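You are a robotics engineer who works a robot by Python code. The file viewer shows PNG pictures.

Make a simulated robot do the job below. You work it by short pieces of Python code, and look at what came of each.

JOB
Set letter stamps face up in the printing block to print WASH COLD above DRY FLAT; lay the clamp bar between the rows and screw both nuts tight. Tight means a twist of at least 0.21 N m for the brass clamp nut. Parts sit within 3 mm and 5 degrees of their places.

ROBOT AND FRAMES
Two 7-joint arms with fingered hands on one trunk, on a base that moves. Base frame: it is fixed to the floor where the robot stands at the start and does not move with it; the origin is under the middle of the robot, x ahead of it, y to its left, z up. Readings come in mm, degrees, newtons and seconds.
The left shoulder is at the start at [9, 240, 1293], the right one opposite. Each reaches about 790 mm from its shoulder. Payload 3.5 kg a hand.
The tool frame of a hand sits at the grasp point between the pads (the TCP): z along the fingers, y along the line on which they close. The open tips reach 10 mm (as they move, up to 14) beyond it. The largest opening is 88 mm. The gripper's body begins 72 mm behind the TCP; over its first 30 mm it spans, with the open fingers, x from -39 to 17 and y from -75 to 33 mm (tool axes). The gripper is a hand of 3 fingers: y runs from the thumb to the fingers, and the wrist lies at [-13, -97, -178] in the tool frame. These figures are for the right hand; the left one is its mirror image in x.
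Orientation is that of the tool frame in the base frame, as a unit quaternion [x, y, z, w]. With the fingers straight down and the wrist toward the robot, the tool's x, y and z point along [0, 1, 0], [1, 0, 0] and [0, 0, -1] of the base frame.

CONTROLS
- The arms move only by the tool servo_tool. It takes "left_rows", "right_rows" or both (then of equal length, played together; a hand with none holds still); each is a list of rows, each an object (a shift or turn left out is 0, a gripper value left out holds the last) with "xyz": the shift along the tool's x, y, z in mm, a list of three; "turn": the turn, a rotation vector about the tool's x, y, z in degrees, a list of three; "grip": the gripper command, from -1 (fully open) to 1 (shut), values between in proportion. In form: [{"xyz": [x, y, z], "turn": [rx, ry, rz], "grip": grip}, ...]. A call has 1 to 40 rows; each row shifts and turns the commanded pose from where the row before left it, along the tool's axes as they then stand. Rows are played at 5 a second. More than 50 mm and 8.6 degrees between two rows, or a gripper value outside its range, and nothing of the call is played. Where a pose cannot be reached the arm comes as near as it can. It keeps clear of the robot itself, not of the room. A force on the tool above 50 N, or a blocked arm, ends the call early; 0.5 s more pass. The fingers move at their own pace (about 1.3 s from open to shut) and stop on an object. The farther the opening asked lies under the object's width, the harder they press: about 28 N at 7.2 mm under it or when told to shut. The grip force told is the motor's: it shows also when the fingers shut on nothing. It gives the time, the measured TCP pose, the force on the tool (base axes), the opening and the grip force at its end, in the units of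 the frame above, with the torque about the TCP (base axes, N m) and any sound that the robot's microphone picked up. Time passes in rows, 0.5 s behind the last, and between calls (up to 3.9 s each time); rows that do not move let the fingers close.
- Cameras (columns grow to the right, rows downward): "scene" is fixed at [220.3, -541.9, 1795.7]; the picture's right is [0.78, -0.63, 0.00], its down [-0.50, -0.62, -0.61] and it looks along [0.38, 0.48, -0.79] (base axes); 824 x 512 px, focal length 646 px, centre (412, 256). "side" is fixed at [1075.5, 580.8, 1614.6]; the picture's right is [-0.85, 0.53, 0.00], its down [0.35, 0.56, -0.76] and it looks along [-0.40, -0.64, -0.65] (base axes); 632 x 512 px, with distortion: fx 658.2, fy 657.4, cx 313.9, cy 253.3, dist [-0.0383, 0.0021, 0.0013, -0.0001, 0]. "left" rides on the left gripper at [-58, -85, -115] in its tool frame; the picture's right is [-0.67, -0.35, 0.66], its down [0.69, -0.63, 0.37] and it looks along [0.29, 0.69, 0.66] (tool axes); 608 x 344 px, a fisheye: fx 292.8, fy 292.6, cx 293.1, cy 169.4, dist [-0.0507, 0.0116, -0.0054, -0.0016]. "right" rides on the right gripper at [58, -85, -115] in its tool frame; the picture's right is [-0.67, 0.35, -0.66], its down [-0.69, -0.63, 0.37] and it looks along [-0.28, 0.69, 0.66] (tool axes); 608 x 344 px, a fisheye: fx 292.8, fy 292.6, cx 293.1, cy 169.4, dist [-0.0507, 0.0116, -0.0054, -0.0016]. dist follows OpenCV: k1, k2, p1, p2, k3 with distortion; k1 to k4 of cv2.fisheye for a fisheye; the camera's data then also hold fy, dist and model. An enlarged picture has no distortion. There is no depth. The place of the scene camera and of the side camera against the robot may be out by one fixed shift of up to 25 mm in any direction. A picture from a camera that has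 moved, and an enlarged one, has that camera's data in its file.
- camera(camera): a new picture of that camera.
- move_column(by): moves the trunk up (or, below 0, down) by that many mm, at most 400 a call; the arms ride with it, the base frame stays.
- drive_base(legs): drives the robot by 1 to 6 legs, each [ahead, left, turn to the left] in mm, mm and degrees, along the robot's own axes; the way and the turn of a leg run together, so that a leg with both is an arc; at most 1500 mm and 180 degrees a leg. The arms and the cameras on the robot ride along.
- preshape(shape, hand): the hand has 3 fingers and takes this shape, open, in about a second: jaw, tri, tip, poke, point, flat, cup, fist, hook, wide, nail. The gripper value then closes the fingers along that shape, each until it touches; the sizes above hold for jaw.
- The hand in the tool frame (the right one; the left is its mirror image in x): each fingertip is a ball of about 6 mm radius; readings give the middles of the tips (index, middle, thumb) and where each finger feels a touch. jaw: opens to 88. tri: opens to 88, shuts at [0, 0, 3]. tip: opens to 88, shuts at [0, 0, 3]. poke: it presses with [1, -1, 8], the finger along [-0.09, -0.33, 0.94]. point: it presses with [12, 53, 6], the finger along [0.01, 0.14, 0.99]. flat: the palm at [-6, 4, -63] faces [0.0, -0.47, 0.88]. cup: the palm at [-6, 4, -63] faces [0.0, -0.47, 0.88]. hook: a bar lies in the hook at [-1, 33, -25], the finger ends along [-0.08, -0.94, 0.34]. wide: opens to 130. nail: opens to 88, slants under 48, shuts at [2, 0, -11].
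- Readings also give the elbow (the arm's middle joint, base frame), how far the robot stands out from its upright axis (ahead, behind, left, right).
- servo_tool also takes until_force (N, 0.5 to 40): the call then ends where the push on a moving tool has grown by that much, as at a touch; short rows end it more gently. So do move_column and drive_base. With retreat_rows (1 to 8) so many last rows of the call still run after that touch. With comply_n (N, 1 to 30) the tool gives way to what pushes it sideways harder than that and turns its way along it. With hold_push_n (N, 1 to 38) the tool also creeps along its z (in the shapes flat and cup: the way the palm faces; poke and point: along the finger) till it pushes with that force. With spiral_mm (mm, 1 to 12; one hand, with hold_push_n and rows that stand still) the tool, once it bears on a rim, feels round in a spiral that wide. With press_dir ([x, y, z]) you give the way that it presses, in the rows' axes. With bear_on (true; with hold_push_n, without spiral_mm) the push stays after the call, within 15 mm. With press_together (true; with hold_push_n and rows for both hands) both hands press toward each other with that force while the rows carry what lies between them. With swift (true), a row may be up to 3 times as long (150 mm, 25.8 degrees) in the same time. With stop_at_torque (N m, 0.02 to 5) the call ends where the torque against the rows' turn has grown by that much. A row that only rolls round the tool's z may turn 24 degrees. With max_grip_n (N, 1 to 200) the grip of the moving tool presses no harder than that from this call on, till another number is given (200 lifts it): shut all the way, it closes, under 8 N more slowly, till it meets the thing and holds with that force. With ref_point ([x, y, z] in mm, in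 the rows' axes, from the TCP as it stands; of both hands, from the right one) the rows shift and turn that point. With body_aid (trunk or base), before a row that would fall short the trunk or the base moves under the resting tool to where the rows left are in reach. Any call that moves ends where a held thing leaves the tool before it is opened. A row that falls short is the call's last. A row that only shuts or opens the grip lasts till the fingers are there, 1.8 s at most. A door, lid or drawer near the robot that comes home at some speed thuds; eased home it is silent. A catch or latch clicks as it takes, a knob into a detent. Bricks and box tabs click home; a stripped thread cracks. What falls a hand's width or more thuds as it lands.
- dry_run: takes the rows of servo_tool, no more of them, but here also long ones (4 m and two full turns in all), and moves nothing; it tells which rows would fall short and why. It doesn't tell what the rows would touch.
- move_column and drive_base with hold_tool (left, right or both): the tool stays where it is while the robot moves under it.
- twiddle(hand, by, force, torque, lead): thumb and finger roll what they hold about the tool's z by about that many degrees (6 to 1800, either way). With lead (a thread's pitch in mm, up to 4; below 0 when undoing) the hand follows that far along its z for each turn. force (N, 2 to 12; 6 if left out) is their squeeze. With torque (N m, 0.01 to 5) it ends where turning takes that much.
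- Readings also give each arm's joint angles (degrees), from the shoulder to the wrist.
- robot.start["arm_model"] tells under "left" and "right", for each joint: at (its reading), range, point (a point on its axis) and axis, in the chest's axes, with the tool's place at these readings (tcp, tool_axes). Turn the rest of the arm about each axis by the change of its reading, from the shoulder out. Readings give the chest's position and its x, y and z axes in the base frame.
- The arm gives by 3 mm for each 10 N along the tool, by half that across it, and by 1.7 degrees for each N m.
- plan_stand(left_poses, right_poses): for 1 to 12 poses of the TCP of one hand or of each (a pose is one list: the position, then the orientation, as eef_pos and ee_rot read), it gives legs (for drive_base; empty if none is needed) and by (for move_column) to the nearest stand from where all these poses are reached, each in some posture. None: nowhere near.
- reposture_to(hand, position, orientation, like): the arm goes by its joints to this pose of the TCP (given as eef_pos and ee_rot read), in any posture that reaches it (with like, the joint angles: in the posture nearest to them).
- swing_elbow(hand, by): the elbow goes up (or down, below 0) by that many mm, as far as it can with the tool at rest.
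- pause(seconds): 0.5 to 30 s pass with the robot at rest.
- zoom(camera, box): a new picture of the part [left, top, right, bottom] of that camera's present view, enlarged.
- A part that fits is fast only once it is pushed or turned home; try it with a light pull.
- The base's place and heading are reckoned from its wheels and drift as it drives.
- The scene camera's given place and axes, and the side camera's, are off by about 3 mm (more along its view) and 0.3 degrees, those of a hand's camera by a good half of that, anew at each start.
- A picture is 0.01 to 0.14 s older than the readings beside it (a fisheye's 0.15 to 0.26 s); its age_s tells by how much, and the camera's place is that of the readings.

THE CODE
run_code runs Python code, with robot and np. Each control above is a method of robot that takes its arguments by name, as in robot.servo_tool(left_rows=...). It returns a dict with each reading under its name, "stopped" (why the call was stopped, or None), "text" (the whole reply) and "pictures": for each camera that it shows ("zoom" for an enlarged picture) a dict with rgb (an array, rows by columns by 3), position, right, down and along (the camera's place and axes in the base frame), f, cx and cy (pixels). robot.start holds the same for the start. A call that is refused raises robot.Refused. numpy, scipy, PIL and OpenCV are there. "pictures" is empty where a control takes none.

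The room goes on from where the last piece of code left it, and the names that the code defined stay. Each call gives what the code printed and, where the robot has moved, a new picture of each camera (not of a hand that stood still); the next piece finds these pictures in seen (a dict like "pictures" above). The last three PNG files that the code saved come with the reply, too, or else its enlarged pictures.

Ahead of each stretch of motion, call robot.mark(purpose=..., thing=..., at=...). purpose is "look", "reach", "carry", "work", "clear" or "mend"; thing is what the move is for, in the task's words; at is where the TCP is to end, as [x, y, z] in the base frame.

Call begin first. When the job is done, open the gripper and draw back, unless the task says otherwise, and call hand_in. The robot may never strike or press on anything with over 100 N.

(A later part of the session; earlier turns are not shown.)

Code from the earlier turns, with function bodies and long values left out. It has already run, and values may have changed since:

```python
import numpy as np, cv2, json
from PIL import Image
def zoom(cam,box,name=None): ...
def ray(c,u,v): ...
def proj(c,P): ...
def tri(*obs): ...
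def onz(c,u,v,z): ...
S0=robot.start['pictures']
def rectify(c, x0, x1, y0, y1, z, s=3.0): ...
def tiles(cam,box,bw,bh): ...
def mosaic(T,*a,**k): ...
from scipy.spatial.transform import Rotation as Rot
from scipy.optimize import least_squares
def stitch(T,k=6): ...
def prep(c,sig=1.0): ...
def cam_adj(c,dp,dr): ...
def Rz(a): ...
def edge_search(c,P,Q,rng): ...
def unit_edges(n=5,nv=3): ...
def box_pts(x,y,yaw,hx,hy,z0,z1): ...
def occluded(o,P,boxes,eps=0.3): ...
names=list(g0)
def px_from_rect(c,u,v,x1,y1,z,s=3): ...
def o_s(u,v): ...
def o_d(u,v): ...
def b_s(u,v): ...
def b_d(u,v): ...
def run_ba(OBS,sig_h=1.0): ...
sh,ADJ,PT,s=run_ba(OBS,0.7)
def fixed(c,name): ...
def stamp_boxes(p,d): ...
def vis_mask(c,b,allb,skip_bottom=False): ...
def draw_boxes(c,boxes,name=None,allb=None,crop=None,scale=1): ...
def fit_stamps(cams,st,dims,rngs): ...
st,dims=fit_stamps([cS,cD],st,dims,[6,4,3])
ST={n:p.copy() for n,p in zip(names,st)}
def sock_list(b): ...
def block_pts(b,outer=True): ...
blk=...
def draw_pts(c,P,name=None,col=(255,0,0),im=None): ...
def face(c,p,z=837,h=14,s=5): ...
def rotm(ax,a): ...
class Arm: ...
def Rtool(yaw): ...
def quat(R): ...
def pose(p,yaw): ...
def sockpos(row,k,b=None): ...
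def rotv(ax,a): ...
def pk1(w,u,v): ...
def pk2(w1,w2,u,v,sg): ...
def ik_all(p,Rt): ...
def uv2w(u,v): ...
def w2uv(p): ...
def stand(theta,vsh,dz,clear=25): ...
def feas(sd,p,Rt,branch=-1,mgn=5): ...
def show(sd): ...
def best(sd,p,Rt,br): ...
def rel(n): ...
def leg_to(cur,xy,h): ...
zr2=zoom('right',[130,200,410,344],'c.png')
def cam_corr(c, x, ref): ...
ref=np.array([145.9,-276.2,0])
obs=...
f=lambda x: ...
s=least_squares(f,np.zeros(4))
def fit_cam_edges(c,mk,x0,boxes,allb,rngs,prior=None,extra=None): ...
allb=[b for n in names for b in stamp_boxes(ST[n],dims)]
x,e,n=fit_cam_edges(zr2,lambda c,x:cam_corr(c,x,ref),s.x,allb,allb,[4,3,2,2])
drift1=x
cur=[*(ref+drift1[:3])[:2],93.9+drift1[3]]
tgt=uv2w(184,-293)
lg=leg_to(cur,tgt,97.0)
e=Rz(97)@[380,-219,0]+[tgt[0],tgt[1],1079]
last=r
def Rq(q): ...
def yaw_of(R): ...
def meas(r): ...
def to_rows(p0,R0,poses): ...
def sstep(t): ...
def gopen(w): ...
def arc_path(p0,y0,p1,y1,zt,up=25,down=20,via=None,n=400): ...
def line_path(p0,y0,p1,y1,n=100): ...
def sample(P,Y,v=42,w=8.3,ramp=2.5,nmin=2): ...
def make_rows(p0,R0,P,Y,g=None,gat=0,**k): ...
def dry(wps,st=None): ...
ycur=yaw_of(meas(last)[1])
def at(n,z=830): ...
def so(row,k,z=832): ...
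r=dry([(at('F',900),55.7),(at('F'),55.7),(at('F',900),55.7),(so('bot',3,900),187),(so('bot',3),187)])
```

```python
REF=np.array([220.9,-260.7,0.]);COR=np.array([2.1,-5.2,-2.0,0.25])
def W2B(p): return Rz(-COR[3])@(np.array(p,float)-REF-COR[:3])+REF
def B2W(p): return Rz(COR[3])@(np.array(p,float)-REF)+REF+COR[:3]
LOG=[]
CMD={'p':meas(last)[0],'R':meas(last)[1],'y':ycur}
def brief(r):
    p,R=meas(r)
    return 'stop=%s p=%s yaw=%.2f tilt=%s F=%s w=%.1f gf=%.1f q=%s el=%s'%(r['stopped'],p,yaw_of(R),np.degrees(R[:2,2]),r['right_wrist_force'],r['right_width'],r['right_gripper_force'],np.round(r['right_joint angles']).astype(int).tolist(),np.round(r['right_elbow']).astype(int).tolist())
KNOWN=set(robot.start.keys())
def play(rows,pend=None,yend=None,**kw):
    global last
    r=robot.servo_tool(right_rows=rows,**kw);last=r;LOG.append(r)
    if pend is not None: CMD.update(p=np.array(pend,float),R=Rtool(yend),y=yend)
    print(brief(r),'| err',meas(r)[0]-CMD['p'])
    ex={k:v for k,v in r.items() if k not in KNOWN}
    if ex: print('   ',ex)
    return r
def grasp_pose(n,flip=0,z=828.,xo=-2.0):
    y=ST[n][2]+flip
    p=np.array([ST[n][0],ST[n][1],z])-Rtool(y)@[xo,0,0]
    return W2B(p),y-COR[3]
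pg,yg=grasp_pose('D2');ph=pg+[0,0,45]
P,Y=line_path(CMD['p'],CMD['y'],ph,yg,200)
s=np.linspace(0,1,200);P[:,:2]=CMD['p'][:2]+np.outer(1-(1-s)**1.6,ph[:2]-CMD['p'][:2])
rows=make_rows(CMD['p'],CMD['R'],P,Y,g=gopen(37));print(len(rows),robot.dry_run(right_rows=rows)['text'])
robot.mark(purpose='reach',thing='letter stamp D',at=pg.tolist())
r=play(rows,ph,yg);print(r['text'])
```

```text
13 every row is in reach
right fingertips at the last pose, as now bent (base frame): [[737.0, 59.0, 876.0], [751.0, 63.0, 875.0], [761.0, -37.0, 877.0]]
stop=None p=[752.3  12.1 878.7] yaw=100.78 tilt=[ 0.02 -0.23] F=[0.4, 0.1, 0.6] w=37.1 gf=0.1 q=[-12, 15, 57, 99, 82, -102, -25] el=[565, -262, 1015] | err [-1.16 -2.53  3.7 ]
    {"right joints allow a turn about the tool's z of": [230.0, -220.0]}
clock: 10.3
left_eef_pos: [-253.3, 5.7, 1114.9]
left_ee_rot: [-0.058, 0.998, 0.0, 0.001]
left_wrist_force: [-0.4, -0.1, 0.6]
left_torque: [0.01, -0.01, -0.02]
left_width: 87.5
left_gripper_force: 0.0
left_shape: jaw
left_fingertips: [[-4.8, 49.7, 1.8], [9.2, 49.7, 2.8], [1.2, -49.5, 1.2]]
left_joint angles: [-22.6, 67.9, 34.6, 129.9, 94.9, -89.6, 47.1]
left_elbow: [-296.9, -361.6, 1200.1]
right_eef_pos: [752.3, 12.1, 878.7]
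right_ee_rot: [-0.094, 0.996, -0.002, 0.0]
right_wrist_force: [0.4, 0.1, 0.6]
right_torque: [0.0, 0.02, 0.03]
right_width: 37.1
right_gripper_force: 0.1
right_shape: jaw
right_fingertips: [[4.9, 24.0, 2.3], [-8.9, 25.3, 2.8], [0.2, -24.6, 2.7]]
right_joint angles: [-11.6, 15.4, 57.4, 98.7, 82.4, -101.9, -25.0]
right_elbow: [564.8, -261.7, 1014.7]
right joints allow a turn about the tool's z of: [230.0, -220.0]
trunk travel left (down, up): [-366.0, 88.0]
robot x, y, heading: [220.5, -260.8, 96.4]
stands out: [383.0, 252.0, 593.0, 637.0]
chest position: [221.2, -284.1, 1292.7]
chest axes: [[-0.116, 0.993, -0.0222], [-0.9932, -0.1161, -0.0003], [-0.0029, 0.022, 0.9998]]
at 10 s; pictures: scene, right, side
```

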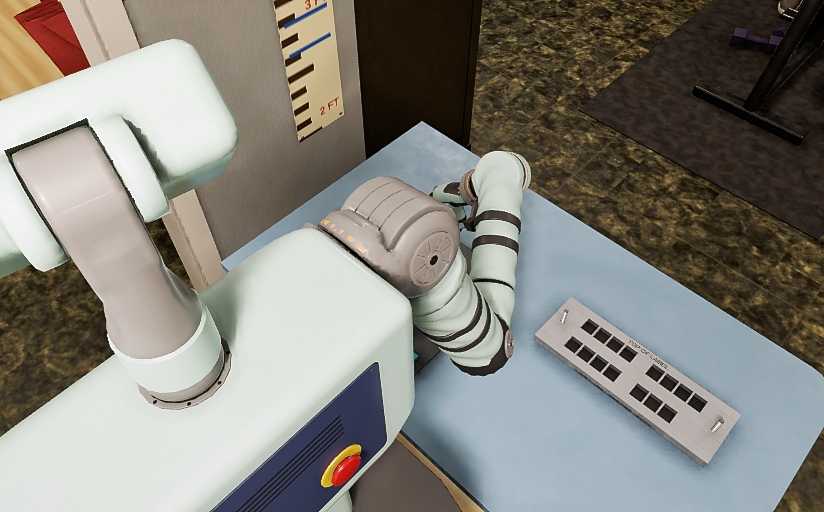

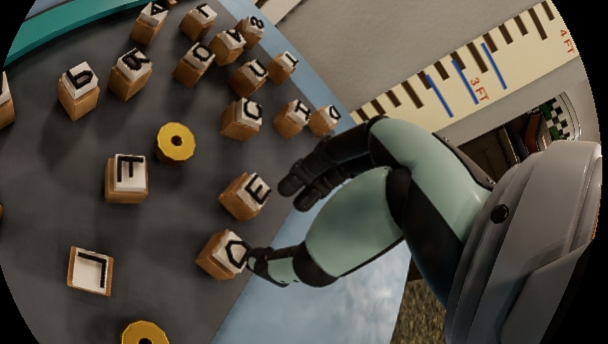

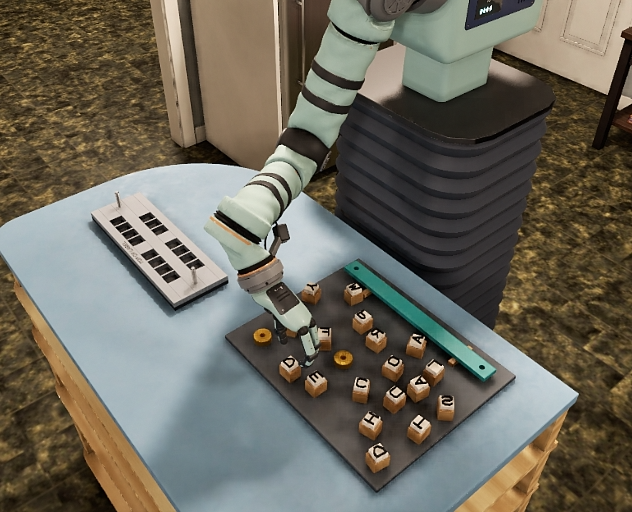

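```python
r=robot.camera(camera='right');print(r['text']);print({a:b for a,b in r['pictures']['right'].items() if a!='rgb'})
h1=zoom('right',[170,150,350,300],'a.png');print({a:b for a,b in h1.items() if a!='rgb'})
h2=zoom('right',[40,0,340,220],'b.png')
d1=zoom('side',[255,295,345,395],'c.png')
```

```text
taken
{'position': array([710.9, -80.7, 995.5]), 'right': array([0.59, 0.47, 0.66]), 'down': array([ 0.79, -0.49, -0.36]), 'along': array([ 0.15,  0.73, -0.66]), 'f': 292.8, 'cx': 293.1, 'cy': 169.4, 'fy': 292.6, 'dist': array([-0.05,  0.01, -0.01, -0.  ]), 'model': 'fisheye', 'age_s': 0.236}
{'position': array([710.9, -80.7, 995.5]), 'right': array([0.59, 0.47, 0.66]), 'down': array([ 0.79, -0.49, -0.36]), 'along': array([ 0.15,  0.73, -0.66]), 'f': 858.5, 'cx': 424.2, 'cy': 109.2, 'age_s': 0.236}
at 10 s; pictures: a.png, b.png, c.png
```

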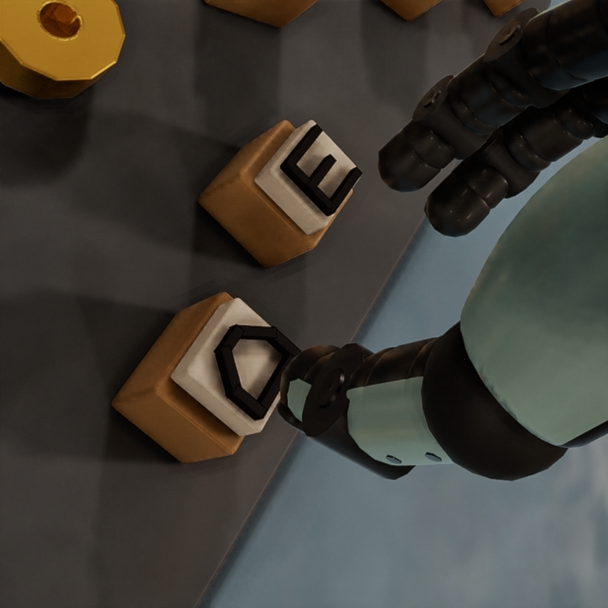

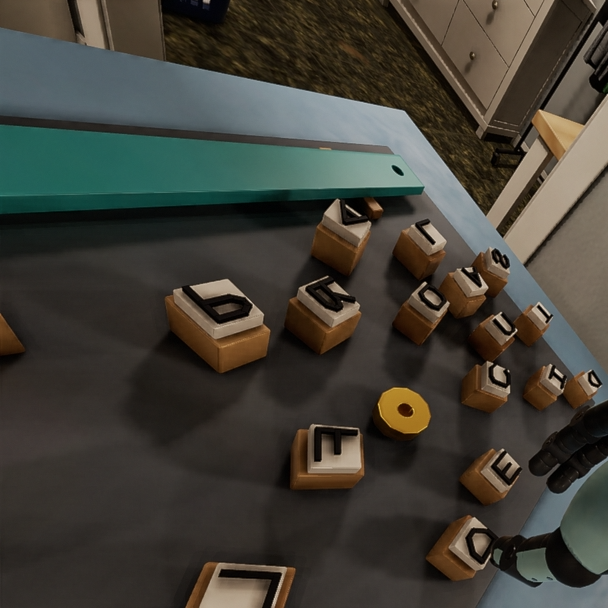

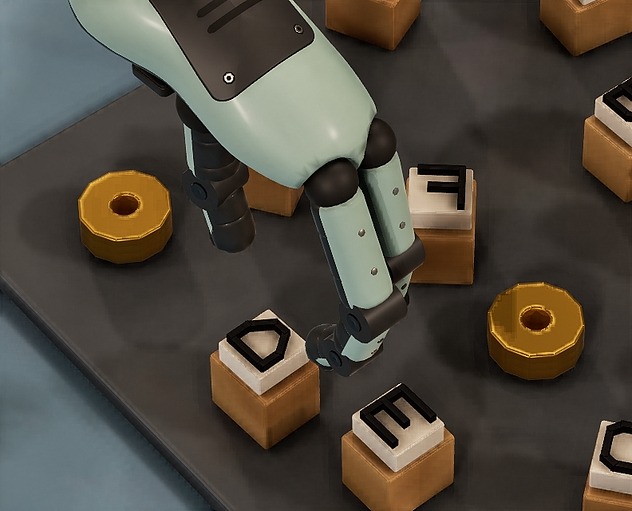

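```python
def camR(c): 
    M=np.array([c['right'],c['down'],c['along']]).T;U,_,V=np.linalg.svd(M);return U@V
def with_pose(c,p,R):
    d=dict(c);d['position']=np.array(p,float);d['right'],d['down'],d['along']=R.T;return d
for rr,c in((robot.start,S0['right']),(last,h1)):
    p,R=meas(rr);print(R.T@(c['position']-p),(R.T@camR(c)).T.round(4).tolist())
XP=np.array([58.,-85,-115]);
XR=Rot.from_matrix([meas(robot.start)[1].T@camR(S0['right']),meas(last)[1].T@camR(h1)]).mean().as_matrix()
def cam_at_tool(c,p,R): return with_pose(c,p+R@XP,R@XR)
def tool_from_cam(pc,Rc): R=Rc@XR.T;return pc-R@XP,R
def fit_views(views,p0,R0,boxes,allb,rngs,extra=None,mask=None,prior=(5,5,5,1,1,1)):
    """views: pictures from the hand camera; fits the tool pose in the measured world"""
    x=np.zeros(6);prior=np.array(prior,float)
    def pose_(x): return p0+x[:3],Rot.from_rotvec(np.radians(x[3:])).as_matrix()@R0
    for rng in rngs:
        D=[]
        for c in views:
            cc=cam_at_tool(c,*pose_(x));Ps=[];Ts=[]
            for b in boxes:
                P,T,_,_=box_pts(*b);m=vis_mask(cc,b,allb);Ps.append(P[m]);Ts.append(T[m])
            if extra is not None:
                P,T=extra;m=~occluded(np.array(cc['position']),P,allb);Ps.append(P[m]);Ts.append(T[m])
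            P=np.vstack(Ps);T=np.vstack(Ts)
            m=((P-cc['position'])@cc['along'])>20
            uv=proj(cc,P);h,w=c['rgb'].shape[:2];m&=(uv[:,0]>0)&(uv[:,0]<w)&(uv[:,1]>0)&(uv[:,1]<h)
            if mask is not None: m&=~mask(cc,P,*pose_(x))
            if m.sum()<5: continue
            P,T=P[m],T[m];k=c['f']/600.
            tg,n,ok=edge_search(cc,P,P+T*0.3,max(2,int(round(rng*k))));D.append((c,P[ok],tg[ok],n[ok],max(k,0.6)))
        def f(x_):
            p,R=pose_(x_)
            return np.concatenate([((proj(cam_at_tool(c,p,R),P)-tg)*n).sum(1)/k for c,P,tg,n,k in D]+[x_/prior*0.5])
        s=least_squares(f,x,loss='cauchy',f_scale=max(0.4,rng/6));x=s.x
    return (*pose_(x),np.median(np.abs(s.fun)),len(s.fun))
views=[prep(h1),prep(h2),prep(zoom('right',[40,140,200,330])),prep(zoom('right',[160,10,340,160]))]
p,R=meas(last);p0=B2W(p);R0=Rz(COR[3])@R
allb=[b for n in names for b in stamp_boxes(ST[n],dims)]
pw,Rw,e,n=fit_views(views,p0,R0,allb,allb,[10,7,5,3,2])
print('vision tool',pw,yaw_of(Rw),np.degrees(Rw[:2,2]),e,n,'| reading',p0,yaw_of(R0),'| aim',B2W(CMD['p']))
cc=cam_at_tool(h1,pw,Rw);im=draw_boxes(cc,allb)
tips=pw+np.array(last['right_fingertips'])@Rw.T
def ball(c,im,P,r=6,col=(0,255,0)):
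    for p in P:
        u,v=proj(c,p);d=(p-c['position'])@c['along'];cv2.circle(im,(int(u*4),int(v*4)),int(4*r*c['f']/d),col,1,cv2.LINE_AA,2)
    return im
Image.fromarray(ball(cc,im,tips)).save('a.png')
dd=fixed(d1,'side');Image.fromarray(ball(dd,draw_boxes(dd,allb),tips)).save('b.png')
draw_boxes(cam_at_tool(views[3],pw,Rw),allb,'c.png')
```

```text
[  60.2   -84.51 -114.87] [[-0.6709, 0.3486, -0.6545], [-0.6845, -0.6305, 0.3659], [-0.2852, 0.6935, 0.6616]]
[  58.07  -83.88 -116.45] [[-0.67, 0.3462, -0.6567], [-0.6845, -0.6304, 0.3661], [-0.2872, 0.6948, 0.6593]]
vision tool [753.48   9.41 876.92] 101.28196826787054 [-0.32 -0.91] 0.5878602059719635 438 | reading [753.2    9.22 876.7 ] 101.03296962298205 | aim [754.35  11.75 873.  ]
at 10 s; pictures: a.png, b.png, c.png
```

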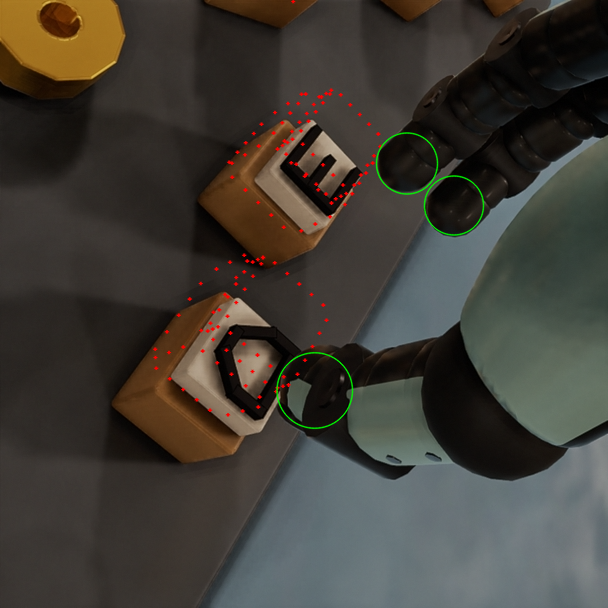

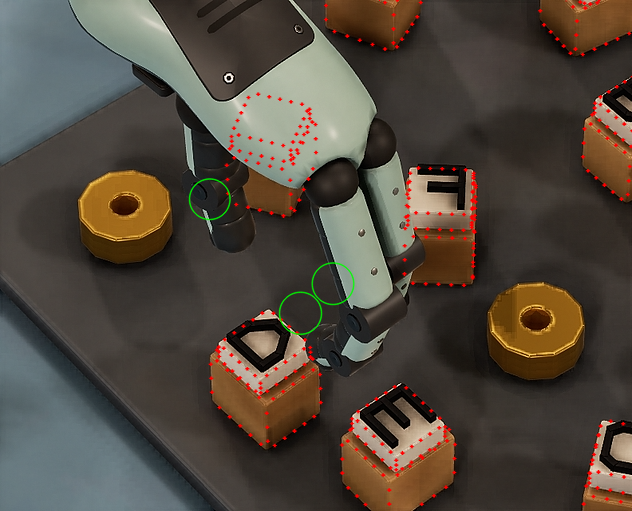

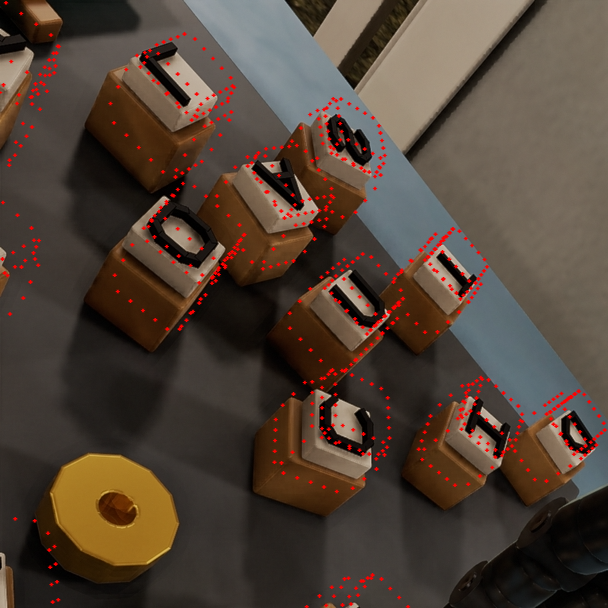

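```python
obs=[(h1,[*ST['D2'][:2],837],(256,370)),(h1,[*ST['E'][:2],837],(322,168)),(h1,PT['nut1'],(61,19)),(h2,[*ST['F'][:2],837],(335,446)),(h2,[*ST['P'][:2],837],(219,302)),(h2,PT['holeL'],(398,171)),(views[3],PT['nut1'],(118,509)),(views[3],[*ST['O'][:2],837],(182,233)),(views[3],[*ST['D1'][:2],837],(579,432))]
def pose_x(x): return p0+x[:3],Rot.from_rotvec(np.radians(x[3:])).as_matrix()@R0
f=lambda x:np.concatenate([proj(cam_at_tool(c,*pose_x(x)),np.array(p))-uv for c,p,uv in obs]+[x[3:]*3])
s=least_squares(f,np.zeros(6));print(s.x,s.fun)
pw,Rw,e,n=fit_views(views,*pose_x(s.x),allb,allb,[5,3,2,2])
print('vision tool',pw,yaw_of(Rw),np.degrees(Rw[:2,2]),e,n,'| reading',p0,yaw_of(R0),'| aim',B2W(CMD['p']))
cc=cam_at_tool(h1,pw,Rw);im=draw_boxes(cc,allb)
tips=pw+np.array(last['right_fingertips'])@Rw.T
Image.fromarray(ball(cc,im,tips)).save('a.png')
dd=fixed(zoom('side',[265,315,335,385]),'side');Image.fromarray(ball(dd,draw_boxes(dd,allb),tips)).save('b.png')
draw_boxes(cam_at_tool(views[3],pw,Rw),allb,'c.png')
```

```text
[-2.1  12.21 -0.57 -0.18  0.33  0.66] [-0.83 -4.71  2.97  2.75 -1.8   2.35  1.55  0.36 -0.58 -1.3  -1.26 -1.94 -1.3   1.02  0.74 -0.31  0.71  1.13 -0.53  1.    1.99]
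vision tool [751.57  20.34 877.51] 101.82387873524355 [-0.03 -0.18] 0.3283159997827101 1140 | reading [753.2    9.22 876.7 ] 101.03296962298205 | aim [754.35  11.75 873.  ]
at 10 s; pictures: a.png, b.png, c.png
```

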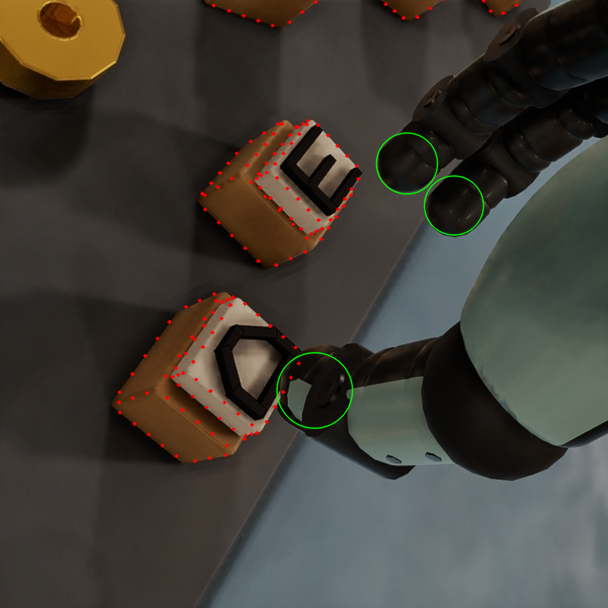

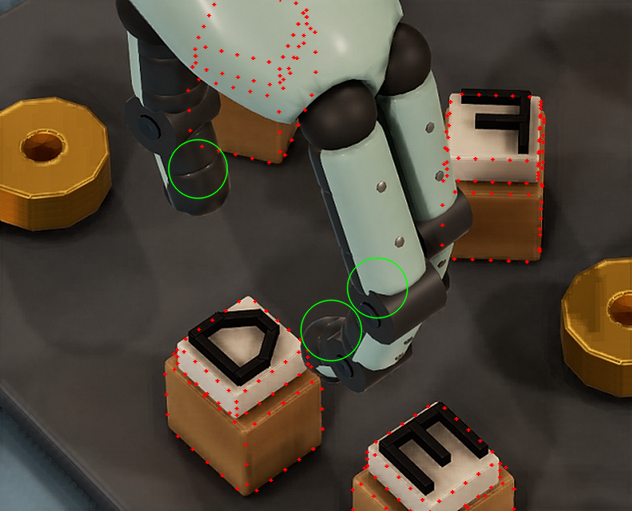

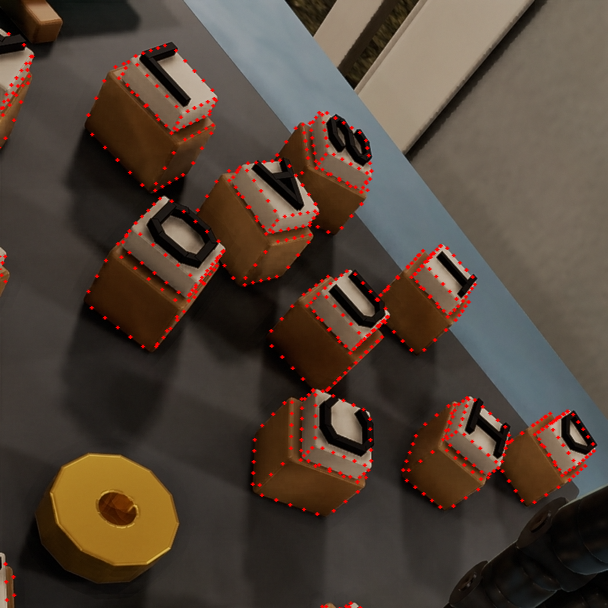

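```python
r=robot.pause(seconds=0.5);last=r;print(brief(r),r['clock'],r['right_fingertips'],r['chest position'])
views2=[prep(zoom('right',b)) for b in([170,150,350,300],[40,0,340,220],[40,140,200,330],[160,10,340,160])]
pw2,Rw2,e,n=fit_views(views2,pw,Rw,allb,allb,[10,7,5,3,2,2])
print('vision tool',pw2,yaw_of(Rw2),np.degrees(Rw2[:2,2]),e,n)
cc=cam_at_tool(views2[0],pw2,Rw2);im=draw_boxes(cc,allb)
tips=pw2+np.array(last['right_fingertips'])@Rw2.T
Image.fromarray(ball(cc,im,tips)).save('a.png')
dd=fixed(zoom('side',[265,315,335,385]),'side');Image.fromarray(ball(dd,draw_boxes(dd,allb),tips)).save('b.png')
```

```text
stop=None p=[752.3  12.3 878.6] yaw=100.78 tilt=[ 0.02 -0.23] F=[0.2, -0.6, 0.5] w=37.1 gf=0.0 q=[-12, 15, 57, 99, 82, -102, -25] el=[565, -262, 1015] 10.8 [[4.9, 24.0, 2.3], [-8.9, 25.3, 2.8], [0.2, -24.6, 2.7]] [221.3, -284.0, 1292.7]
vision tool [752.11  21.09 878.32] 101.86588855104966 [-0.03 -0.19] 0.3483063177201393 1120
at 11 s; pictures: scene, side, a.png, b.png
```

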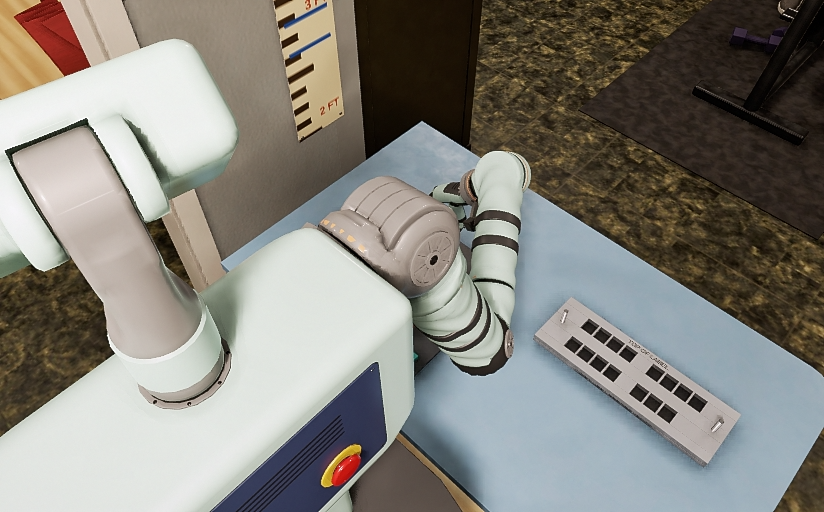

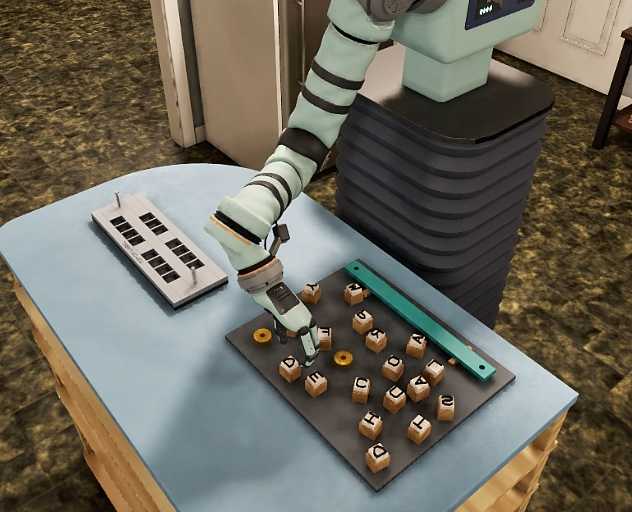

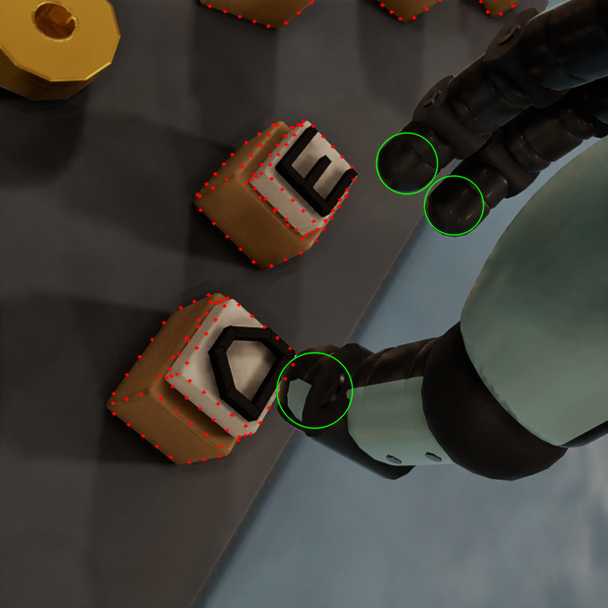

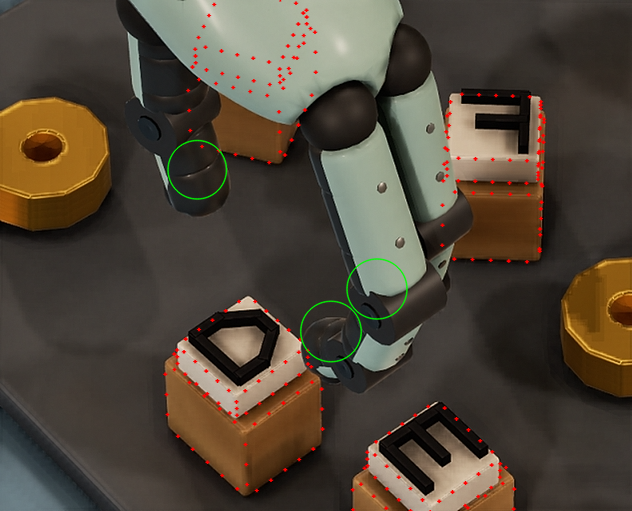

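```python
dz_=fixed(zoom('side',[278,325,322,372]),'side');hz=zoom('right',[235,155,335,300]);sz=fixed(zoom('scene',[420,170,490,235]),'scene')
def grid(im,step=50):
    im=im.copy()
    for u in range(0,im.shape[1],step): cv2.line(im,(u,0),(u,6),(255,255,0),1);cv2.putText(im,str(u),(u+2,16),0,0.35,(255,255,0))
    for v in range(0,im.shape[0],step): cv2.line(im,(0,v),(6,v),(255,255,0),1);cv2.putText(im,str(v),(8,v+4),0,0.35,(255,255,0))
    return im
def bright(im,g=0.55): return (255*(im/255.)**g).astype(np.uint8)
los=-XP/np.linalg.norm(XP)
t2=tips+3.5*(Rw2@los)
Image.fromarray(ball(dz_,ball(dz_,grid(bright(dz_['rgb'])),tips),t2,col=(255,0,0))).save('a.png')
cc=cam_at_tool(hz,pw2,Rw2)
Image.fromarray(ball(cc,grid(bright(hz['rgb'])),t2,col=(255,0,0))).save('b.png')
Image.fromarray(ball(sz,ball(sz,grid(bright(sz['rgb'])),tips),t2,col=(255,0,0))).save('c.png')
```

```text
at 11 s; pictures: a.png, b.png, c.png
```

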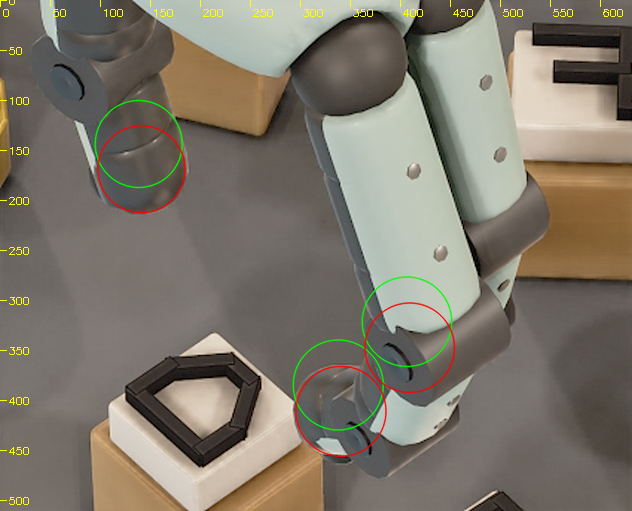

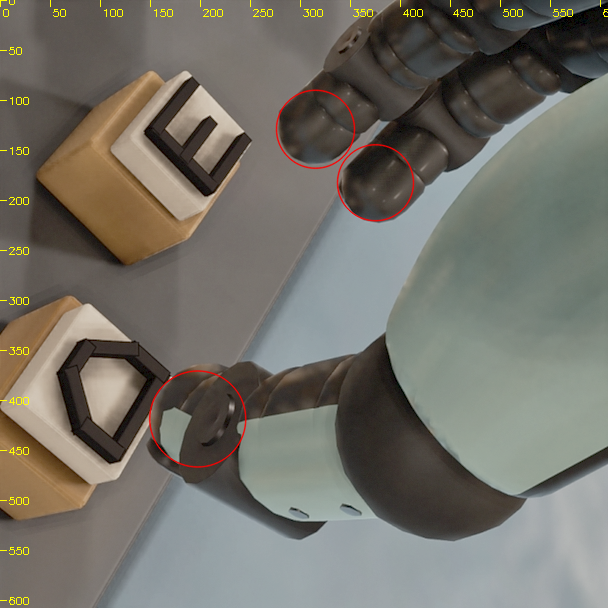

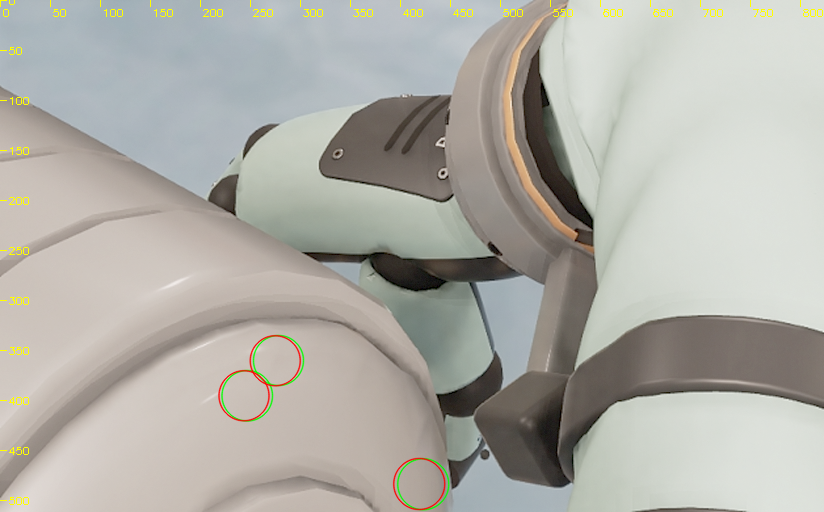

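```python
XP=XP-3.5*los;print(XP)
pw2=pw2+3.5*(Rw2@los);print(pw2)
def on_tool_x(c,u,v,x,p,R):
    o,d=ray(c,u,v);o=R.T@(o-p);d=R.T@d;return o+d*(x-o[0])/d[0]
c0=cam_at_tool(views2[0],pw2,Rw2);cc=cam_at_tool(hz,pw2,Rw2)
print('index DIP',on_tool_x(cc,347,42,12,pw2,Rw2),'PIP',on_tool_x(c0,511,35,13,pw2,Rw2),'thumb IP',on_tool_x(cc,215,418,8,pw2,Rw2))
print('side: mid DIP',on_tool_x(dz_,357,441,-16,pw2,Rw2),'mid PIP',on_tool_x(dz_,396,361,-17,pw2,Rw2),'MCP',on_tool_x(dz_,350,60,-10,pw2,Rw2),'thumb IP',on_tool_x(dz_,66,82,-8,pw2,Rw2))
print('DIP outer',on_tool_x(dz_,385,476,-15,pw2,Rw2),'PIP outer',on_tool_x(dz_,430,403,-16,pw2,Rw2),'thumb outer',on_tool_x(dz_,33,55,-8,pw2,Rw2),on_tool_x(cc,305,537,0,pw2,Rw2))
# update odometry -> world
pm,Rm=meas(last)
COR[3]=yaw_of(Rw2)-0.5*(yaw_of(Rm)+CMD['y']);COR[:3]=0;COR[:3]=pw2-B2W(pm);print(COR,'cmd->W err',pw2-B2W(CMD['p']))
```

```text
[  59.32  -86.93 -117.61]
[753.    23.24 875.7 ]
index DIP [12.   30.91 -8.7 ] PIP [ 13.    36.2  -29.23] thumb IP [  8.   -33.4  -16.86]
side: mid DIP [-16.    36.19  -6.58] mid PIP [-17.    44.81 -30.96] MCP [-10.    29.2  -69.96] thumb IP [ -8.   -29.81 -17.04]
DIP outer [-15.    40.43  -2.36] PIP outer [-16.    50.05 -26.41] thumb outer [ -8.   -36.59 -17.04] [  0.   -43.16 -28.92]
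[ 5.42  1.95 -2.9   0.97] cmd->W err [-1.12 -2.35  3.6 ]
at 11 s; pictures: none, as the robot has not moved
```

```python
def hand_spheres(w):
    S=[];h=w/2+6
    for x in(5,-9):
        ch=np.array([[x,h,2.5,6.2],[x,h+8.6,-8,6.8],[x,h+17.5,-30,8],[x,30,-70,9]])
        for a,b in zip(ch[:-1],ch[1:]): S+= [a+(b-a)*t for t in np.linspace(0,1,6)]
    ch=np.array([[0,-h,2.7,6.8],[0,-h-7.5,-17,7.8],[0,-h-13,-40,9]])
    for a,b in zip(ch[:-1],ch[1:]): S+=[a+(b-a)*t for t in np.linspace(0,1,8)]
    return np.array(S)
def box_dist(P,b):
    x,y,yaw,hx,hy,z0,z1=b;q=(P-[x,y,(z0+z1)/2])@Rz(yaw);d=np.abs(q)-[hx,hy,(z1-z0)/2]
    return np.linalg.norm(np.maximum(d,0),axis=1)+np.minimum(d.max(1),0)
def full_boxes(p,dz=0):
    return [(p[0],p[1],p[2],12.7,10.7,806+dz,828+dz),(p[0],p[1],p[2],9.4,9.9,828+dz,835.2+dz),(p[0],p[1],p[2],8.5,8,835+dz,837.5+dz)]
barc=(PT['holeL']+PT['holeR'])/2;bary=np.degrees(np.arctan2(*(PT['holeL']-PT['holeR'])[[1,0]]))-90;print(barc,bary,np.linalg.norm(PT['holeL']-PT['holeR']))
STATIC={'bar':[(barc[0],barc[1],bary,15,160,806,822)],'nut1':[(*PT['nut1'][:2],0,14,14,806,820.5)],'nut2':[(*PT['nut2'][:2],0,14,14,806,820.5)]}
def clear_pick(n,flip,extra=8,z=826.5):
    w=(25.4 if flip%180==0 else 21.4)+extra;y=ST[n][2]+flip;R=Rtool(y);p=np.array([*ST[n][:2],z])+2*R[:,0]
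    S=hand_spheres(w);P=p+S[:,:3]@R.T;out={}
    for m,bs in [(m,full_boxes(ST[m])) for m in names if m!=n]+list(STATIC.items()):
        d=min((box_dist(P,b)-S[:,3]).min() for b in bs)
        if d<4: out[m]=round(float(d),1)
    return out
for n in names:
    if n in 'UPE': continue
    print(n,[(int(round((rel(n)+f+180)%360-180)),clear_pick(n,f)) for f in(0,180,90,-90)])
def place_pose(row,k,flip=0,z=830.,xo=-2.0):
    y=blk[2]+flip;s=sockpos(row,k)
    return W2B(np.array([s[0],s[1],z])-Rtool(y)@[xo,0,0]),y-COR[3]
pg,yg=grasp_pose('D2')
for row,k in(('bot',7),('top',0),('bot',6),('bot',5),('top',8)):
  for via in(None,[60,10],[120,15]):
    pp,yp=place_pose(row,k);P,Y=arc_path(CMD['p'],CMD['y'],pp,yp,905,up=0,down=30,via=via)
    rows=make_rows(CMD['p'],CMD['R'],P,Y);print(row,k,via,len(rows),robot.dry_run(right_rows=rows)['text'].split('\n')[0][:170])
```

```text
[523.16  22.33 821.75] 6.9420747223347945 290.01133095169627
D1 [(171, {}), (-9, {}), (-99, {'H': 3.3}), (81, {})]
H [(-74, {}), (106, {}), (16, {}), (-164, {})]
C [(37, {}), (-143, {}), (127, {'U': 0.7}), (-53, {})]
T [(8, {}), (-172, {'S': 3.8}), (98, {}), (-82, {})]
S [(45, {}), (-135, {}), (135, {}), (-45, {})]
A1 [(-9, {'U': -5.5, 'L1': -2.4}), (171, {'U': -3.0, 'L1': -7.5}), (81, {'S': -1.0}), (-99, {'O': 3.6})]
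O [(-74, {}), (106, {'A1': 1.8}), (16, {}), (-164, {})]
L1 [(7, {'A1': -5.9}), (-173, {'A1': -5.1}), (97, {}), (-83, {})]
A2 [(-63, {}), (117, {}), (27, {}), (-153, {'bar': 3.0})]
R [(-82, {'P': -5.6}), (98, {'P': -1.1}), (8, {}), (-172, {})]
W [(172, {'bar': 0.8}), (-8, {'bar': 1.9}), (-98, {}), (82, {})]
Y [(115, {}), (-65, {}), (-155, {}), (25, {})]
F [(-132, {}), (48, {}), (-42, {}), (138, {})]
L2 [(-147, {}), (33, {}), (-57, {}), (123, {})]
D2 [(94, {'E': -1.1}), (-86, {'E': 2.7}), (-176, {}), (4, {})]
bot 7 None 16 every row is in reach
bot 7 [60, 10] 16 every row is in reach
bot 7 [120, 15] 18 every row is in reach
top 0 None 15 every row is in reach
top 0 [60, 10] 15 every row is in reach
top 0 [120, 15] 16 every row is in reach
bot 6 None 16 every row is in reach
bot 6 [60, 10] 16 every row is in reach
bot 6 [120, 15] 17 every row is in reach
bot 5 None 15 every row is in reach
bot 5 [60, 10] 16 every row is in reach
bot 5 [120, 15] 17 every row is in reach
top 8 None 17 every row is in reach
top 8 [60, 10] 17 every row is in reach
top 8 [120, 15] 18 every row is in reach
at 11 s; pictures: scene, side
```

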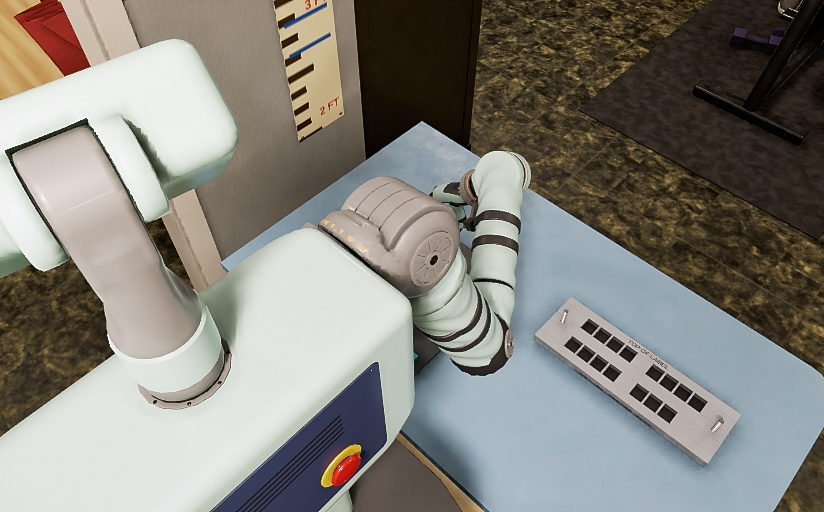

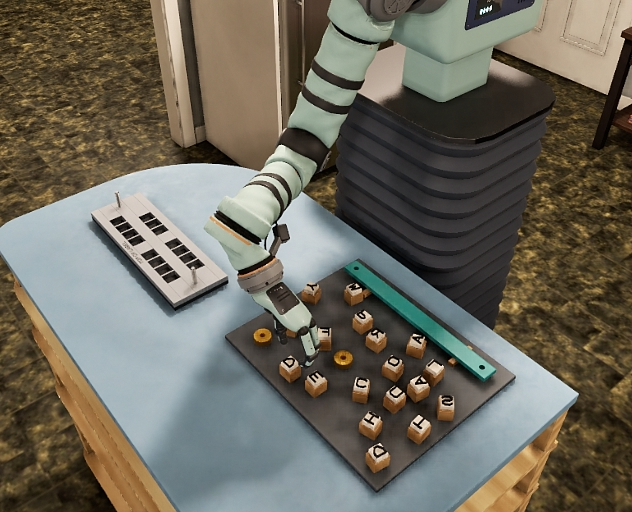

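```python
TRAY=set(names);PLACED={}
def world_boxes(skip=None):
    b=[x for n in names if n in TRAY and n!=skip for x in stamp_boxes(ST[n],dims)]
    for n,(p,dz) in PLACED.items():
        if n==skip: continue
        d=dims.copy();d[4]=blk[3];d[5:7]+=dz;b+=stamp_boxes(p,d)
    return b
def hand_mask(cc,P,p,R):
    S=np.vstack([hand_spheres(last['right_width']+1),[[0,-33,-50,13],[-3,-30,-65,18],[-5,-10,-85,25],[-5,15,-80,22]]])
    C=p+S[:,:3]@R.T;o=np.array(cc['position']);d=P-o;L=np.linalg.norm(d,axis=1);d=d/L[:,None]
    t=d@(C-o).T;dist2=((C-o)**2).sum(1)[None]-t*t
    return ((dist2<(S[:,3]+1.0)**2)&(t<L[:,None])).any(1)
def coarse(c,p,R,boxes,allb,extra=None,span=7,zs=(-3,0,3)):
    cc=cam_at_tool(c,p,R);Ps=[];Ts=[]
    for b in boxes:
        P,T,_,_=box_pts(*b);m=vis_mask(cc,b,allb);Ps.append(P[m]);Ts.append(T[m])
    if extra is not None:
        P,T=extra;m=~occluded(np.array(cc['position']),P,allb);Ps.append(P[m]);Ts.append(T[m])
    P=np.vstack(Ps);T=np.vstack(Ts);uv=proj(cc,P);h,w=c['rgb'].shape[:2]
    m=(uv[:,0]>15)&(uv[:,0]<w-15)&(uv[:,1]>15)&(uv[:,1]<h-15)&~hand_mask(cc,P,p,R)&(np.linalg.norm(P-p,axis=1)<200)
    P,T=P[m],T[m];t=proj(cc,P+T*.3)-proj(cc,P);t/=np.linalg.norm(t,axis=1,keepdims=True);n=np.stack([-t[:,1],t[:,0]],1)
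    F=cv2.GaussianBlur(c['F'],(0,0),0.6);best=[]
    for dz in zs:
      for dx in np.arange(-span,span+.1,1.):
        for dy in np.arange(-span,span+.1,1.):
            uv=proj(cc,P-[dx,dy,dz]);a=(uv+n).astype(np.float32)[None];b=(uv-n).astype(np.float32)[None]
            g=np.linalg.norm(cv2.remap(F,a[...,0],a[...,1],1)-cv2.remap(F,b[...,0],b[...,1],1),axis=2)
            best.append((np.minimum(g,25).mean(),dx,dy,dz))
    return p+np.array(max(best)[1:])
BOX=([170,150,350,300],[40,10,200,170],[40,160,200,330],[160,10,340,160])
EST={'p':pw2.copy(),'R':Rw2.copy(),'y':yaw_of(Rw2)}
def setest(p,R):
    y=yaw_of(R);y+=360*round((EST['y']-y)/360);EST.update(p=np.array(p),R=R,y=y)
def look(skip=None,span=5,save=True,held=None):
    global VW
    raw=prep(robot.camera(camera='right')['pictures']['right'],0.6);VW=[prep(zoom('right',b)) for b in BOX]
    boxes=world_boxes(skip);ab=boxes+(held or []);ex=block_pts(blk)
    p=coarse(raw,EST['p'],EST['R'],boxes,ab,ex,span=span,zs=np.arange(-4,4.1,2)) if span else EST['p']
    p,R,e,n=fit_views(VW,p,EST['R'],boxes,ab,[5,3,2,2],extra=ex,mask=hand_mask)
    print('look: p',p,'yaw %.2f'%yaw_of(R),'tilt',np.degrees(R[:2,2]),'off aim',p-EST['p'],'%.2f'%((yaw_of(R)-EST['y']+180)%360-180),'res %.2f n %d'%(e,n),'| vs reading',p-B2W(meas(last)[0]))
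    setest(p,R)
    if save:
        cc=cam_at_tool(VW[0],p,R);cc['rgb']=bright(cc['rgb'],0.7);im=draw_boxes(cc,boxes,allb=ab);P=ex[0];draw_pts(cc,P[~occluded(cc['position'],P,ab)&((P-cc['position'])@cc['along']>20)],'a.png',im=im)
    return p,R
STILL={'xyz':[0,0,0]}
def go(P,Y,g=None,gat=0,settle=2,check=True,tail=None,skw={},**kw):
    global last
    rows=make_rows(EST['p'],EST['R'],P,Y,g=g,gat=gat,**skw)
    if check:
        t=robot.dry_run(right_rows=rows)['text'].split('\n')[0]
        if not t.startswith('every row'): raise RuntimeError(t)
    rows+=(tail or [])+[dict(STILL) for _ in range(settle)]
    r=robot.servo_tool(right_rows=rows,**kw);last=r;LOG.append(r)
    EST.update(p=P[-1].copy(),R=Rtool(Y[-1]),y=float(Y[-1]))
    print(len(rows),'rows',brief(r),'| reading-aim',B2W(meas(r)[0])-EST['p'])
    ex={k:v for k,v in r.items() if k not in KNOWN and 'allow a turn' not in k}
    if ex: print('   ',ex)
    return r
def gpose(n,flip=0,z=826.5,yo=0.,near=None):
    y=ST[n][2]+flip
    if near is not None: y+=360*round((near-y)/360)
    return np.array([ST[n][0],ST[n][1],z])+Rtool(y)@[2,yo,0],y
def mark(purpose,thing,p): robot.mark(purpose=purpose,thing=thing,at=[round(float(v),1) for v in W2B(p)])
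pg,yg=gpose('D2',yo=-1.2);pt=pg+[0,0,13]
P,Y=line_path(EST['p'],EST['y'],pt,yg);s=np.linspace(0,1,100);P[:,:2]=EST['p'][:2]+np.outer(1-(1-s)**2.5,pt[:2]-EST['p'][:2])
mark('reach','letter stamp D',pg)
go(P,Y,g=gopen(32),skw=dict(v=14))
look();print(last['right_fingertips'])
dd=fixed(zoom('side',[265,335,335,405]),'side');dd['rgb']=bright(dd['rgb'],.7);Image.fromarray(ball(dd,dd['rgb'].copy(),EST['p']+np.array(last['right_fingertips'])@EST['R'].T)).save('b.png')
```

```text
8 rows stop=None p=[753.4   0.  841.3] yaw=100.21 tilt=[0.3  0.49] F=[0.2, -0.3, 0.4] w=33.6 gf=0.1 q=[-12, 13, 58, 94, 80, -96, -34] el=[550, -263, 1007] | reading-aim [-0.27  0.39 -1.1 ]
    {'left_mean force': [-0.07, 0.43, -0.35], 'right_mean force': [-0.13, 0.16, -0.51]}
look: p [753.79   9.27 839.19] yaw 101.43 tilt [0.22 0.22] off aim [-0.8  -1.3  -0.31] 0.18 res 0.32 n 657 | vs reading [-0.52 -1.69  0.79]
[[5.4, 21.2, 3.0], [-9.4, 22.3, 3.7], [0.0, -22.0, 2.7]]
at 12 s; pictures: scene, right, side, a.png, b.png
```

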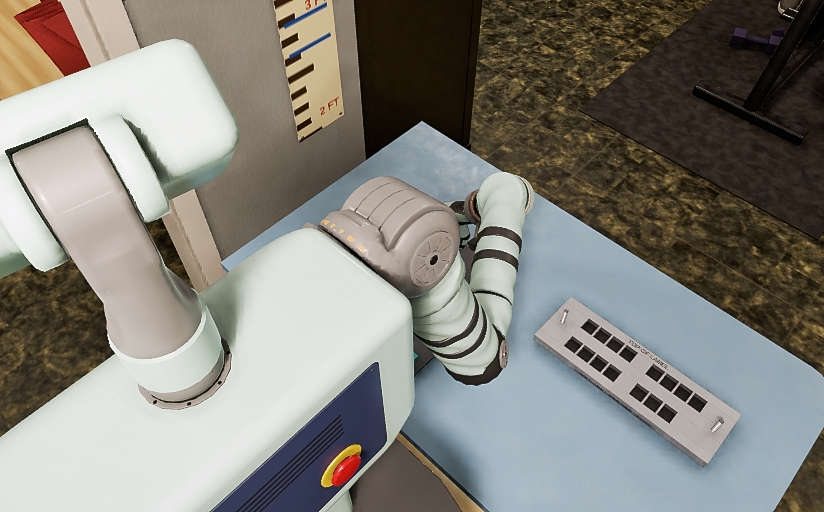

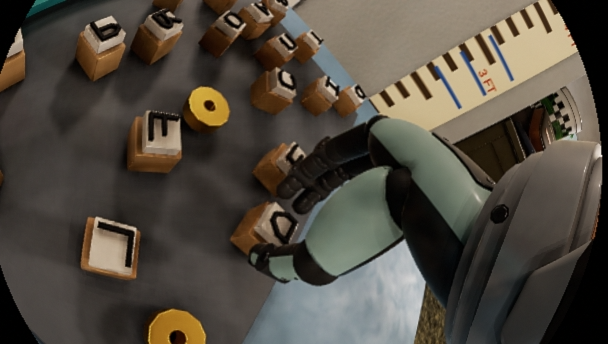

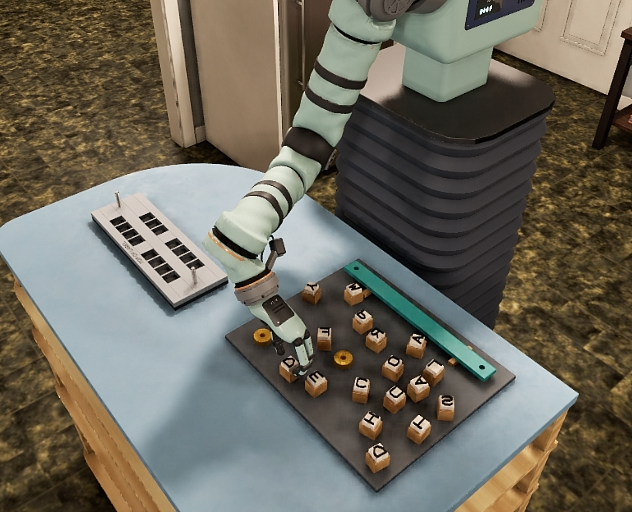

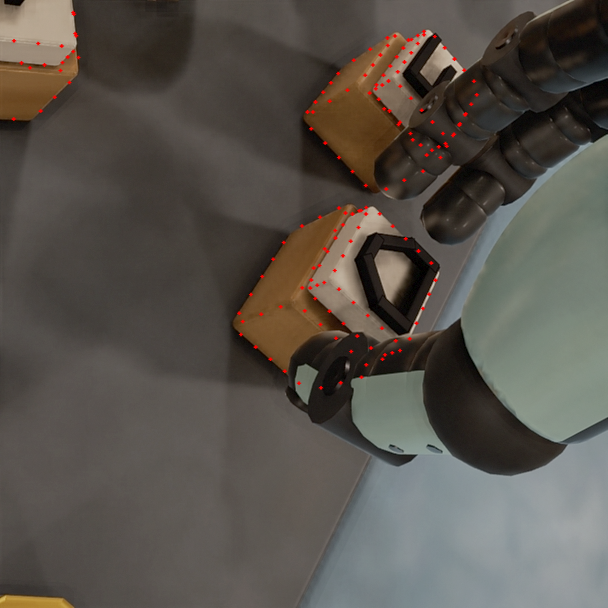

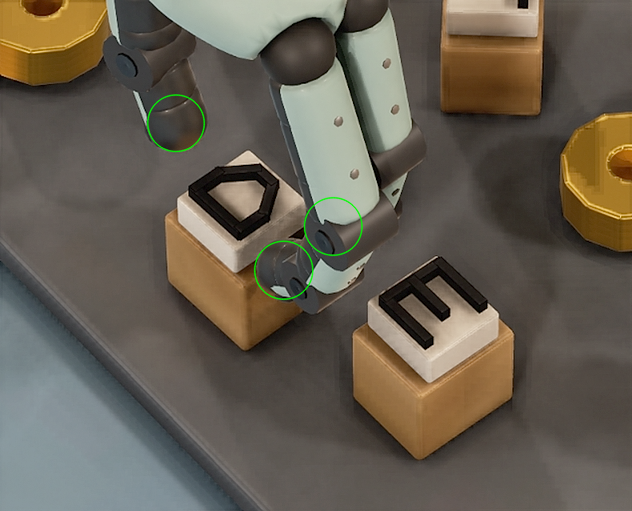

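```python
P,Y=line_path(EST['p'],EST['y'],pg+[0,0,0.3],yg)
go(P,Y,skw=dict(v=6),settle=2,until_force=6)
look()
```

```text
7 rows stop=None p=[753.1   1.6 829.5] yaw=100.33 tilt=[-0.11 -0.01] F=[-0.4, -0.7, 0.3] w=33.6 gf=0.0 q=[-11, 13, 58, 91, 78, -94, -36] el=[549, -257, 1007] | reading-aim [-0.6   1.98 -0.2 ]
    {'left_mean force': [0.21, -0.13, 0.7], 'right_mean force': [0.27, 0.15, -0.68]}
look: p [753.95  11.27 826.65] yaw 101.47 tilt [-0.05 -0.08] off aim [-0.63  0.7  -0.15] 0.22 res 0.34 n 600 | vs reading [-0.03 -1.28  0.05]
at 14 s; pictures: scene, right, side, a.png
```

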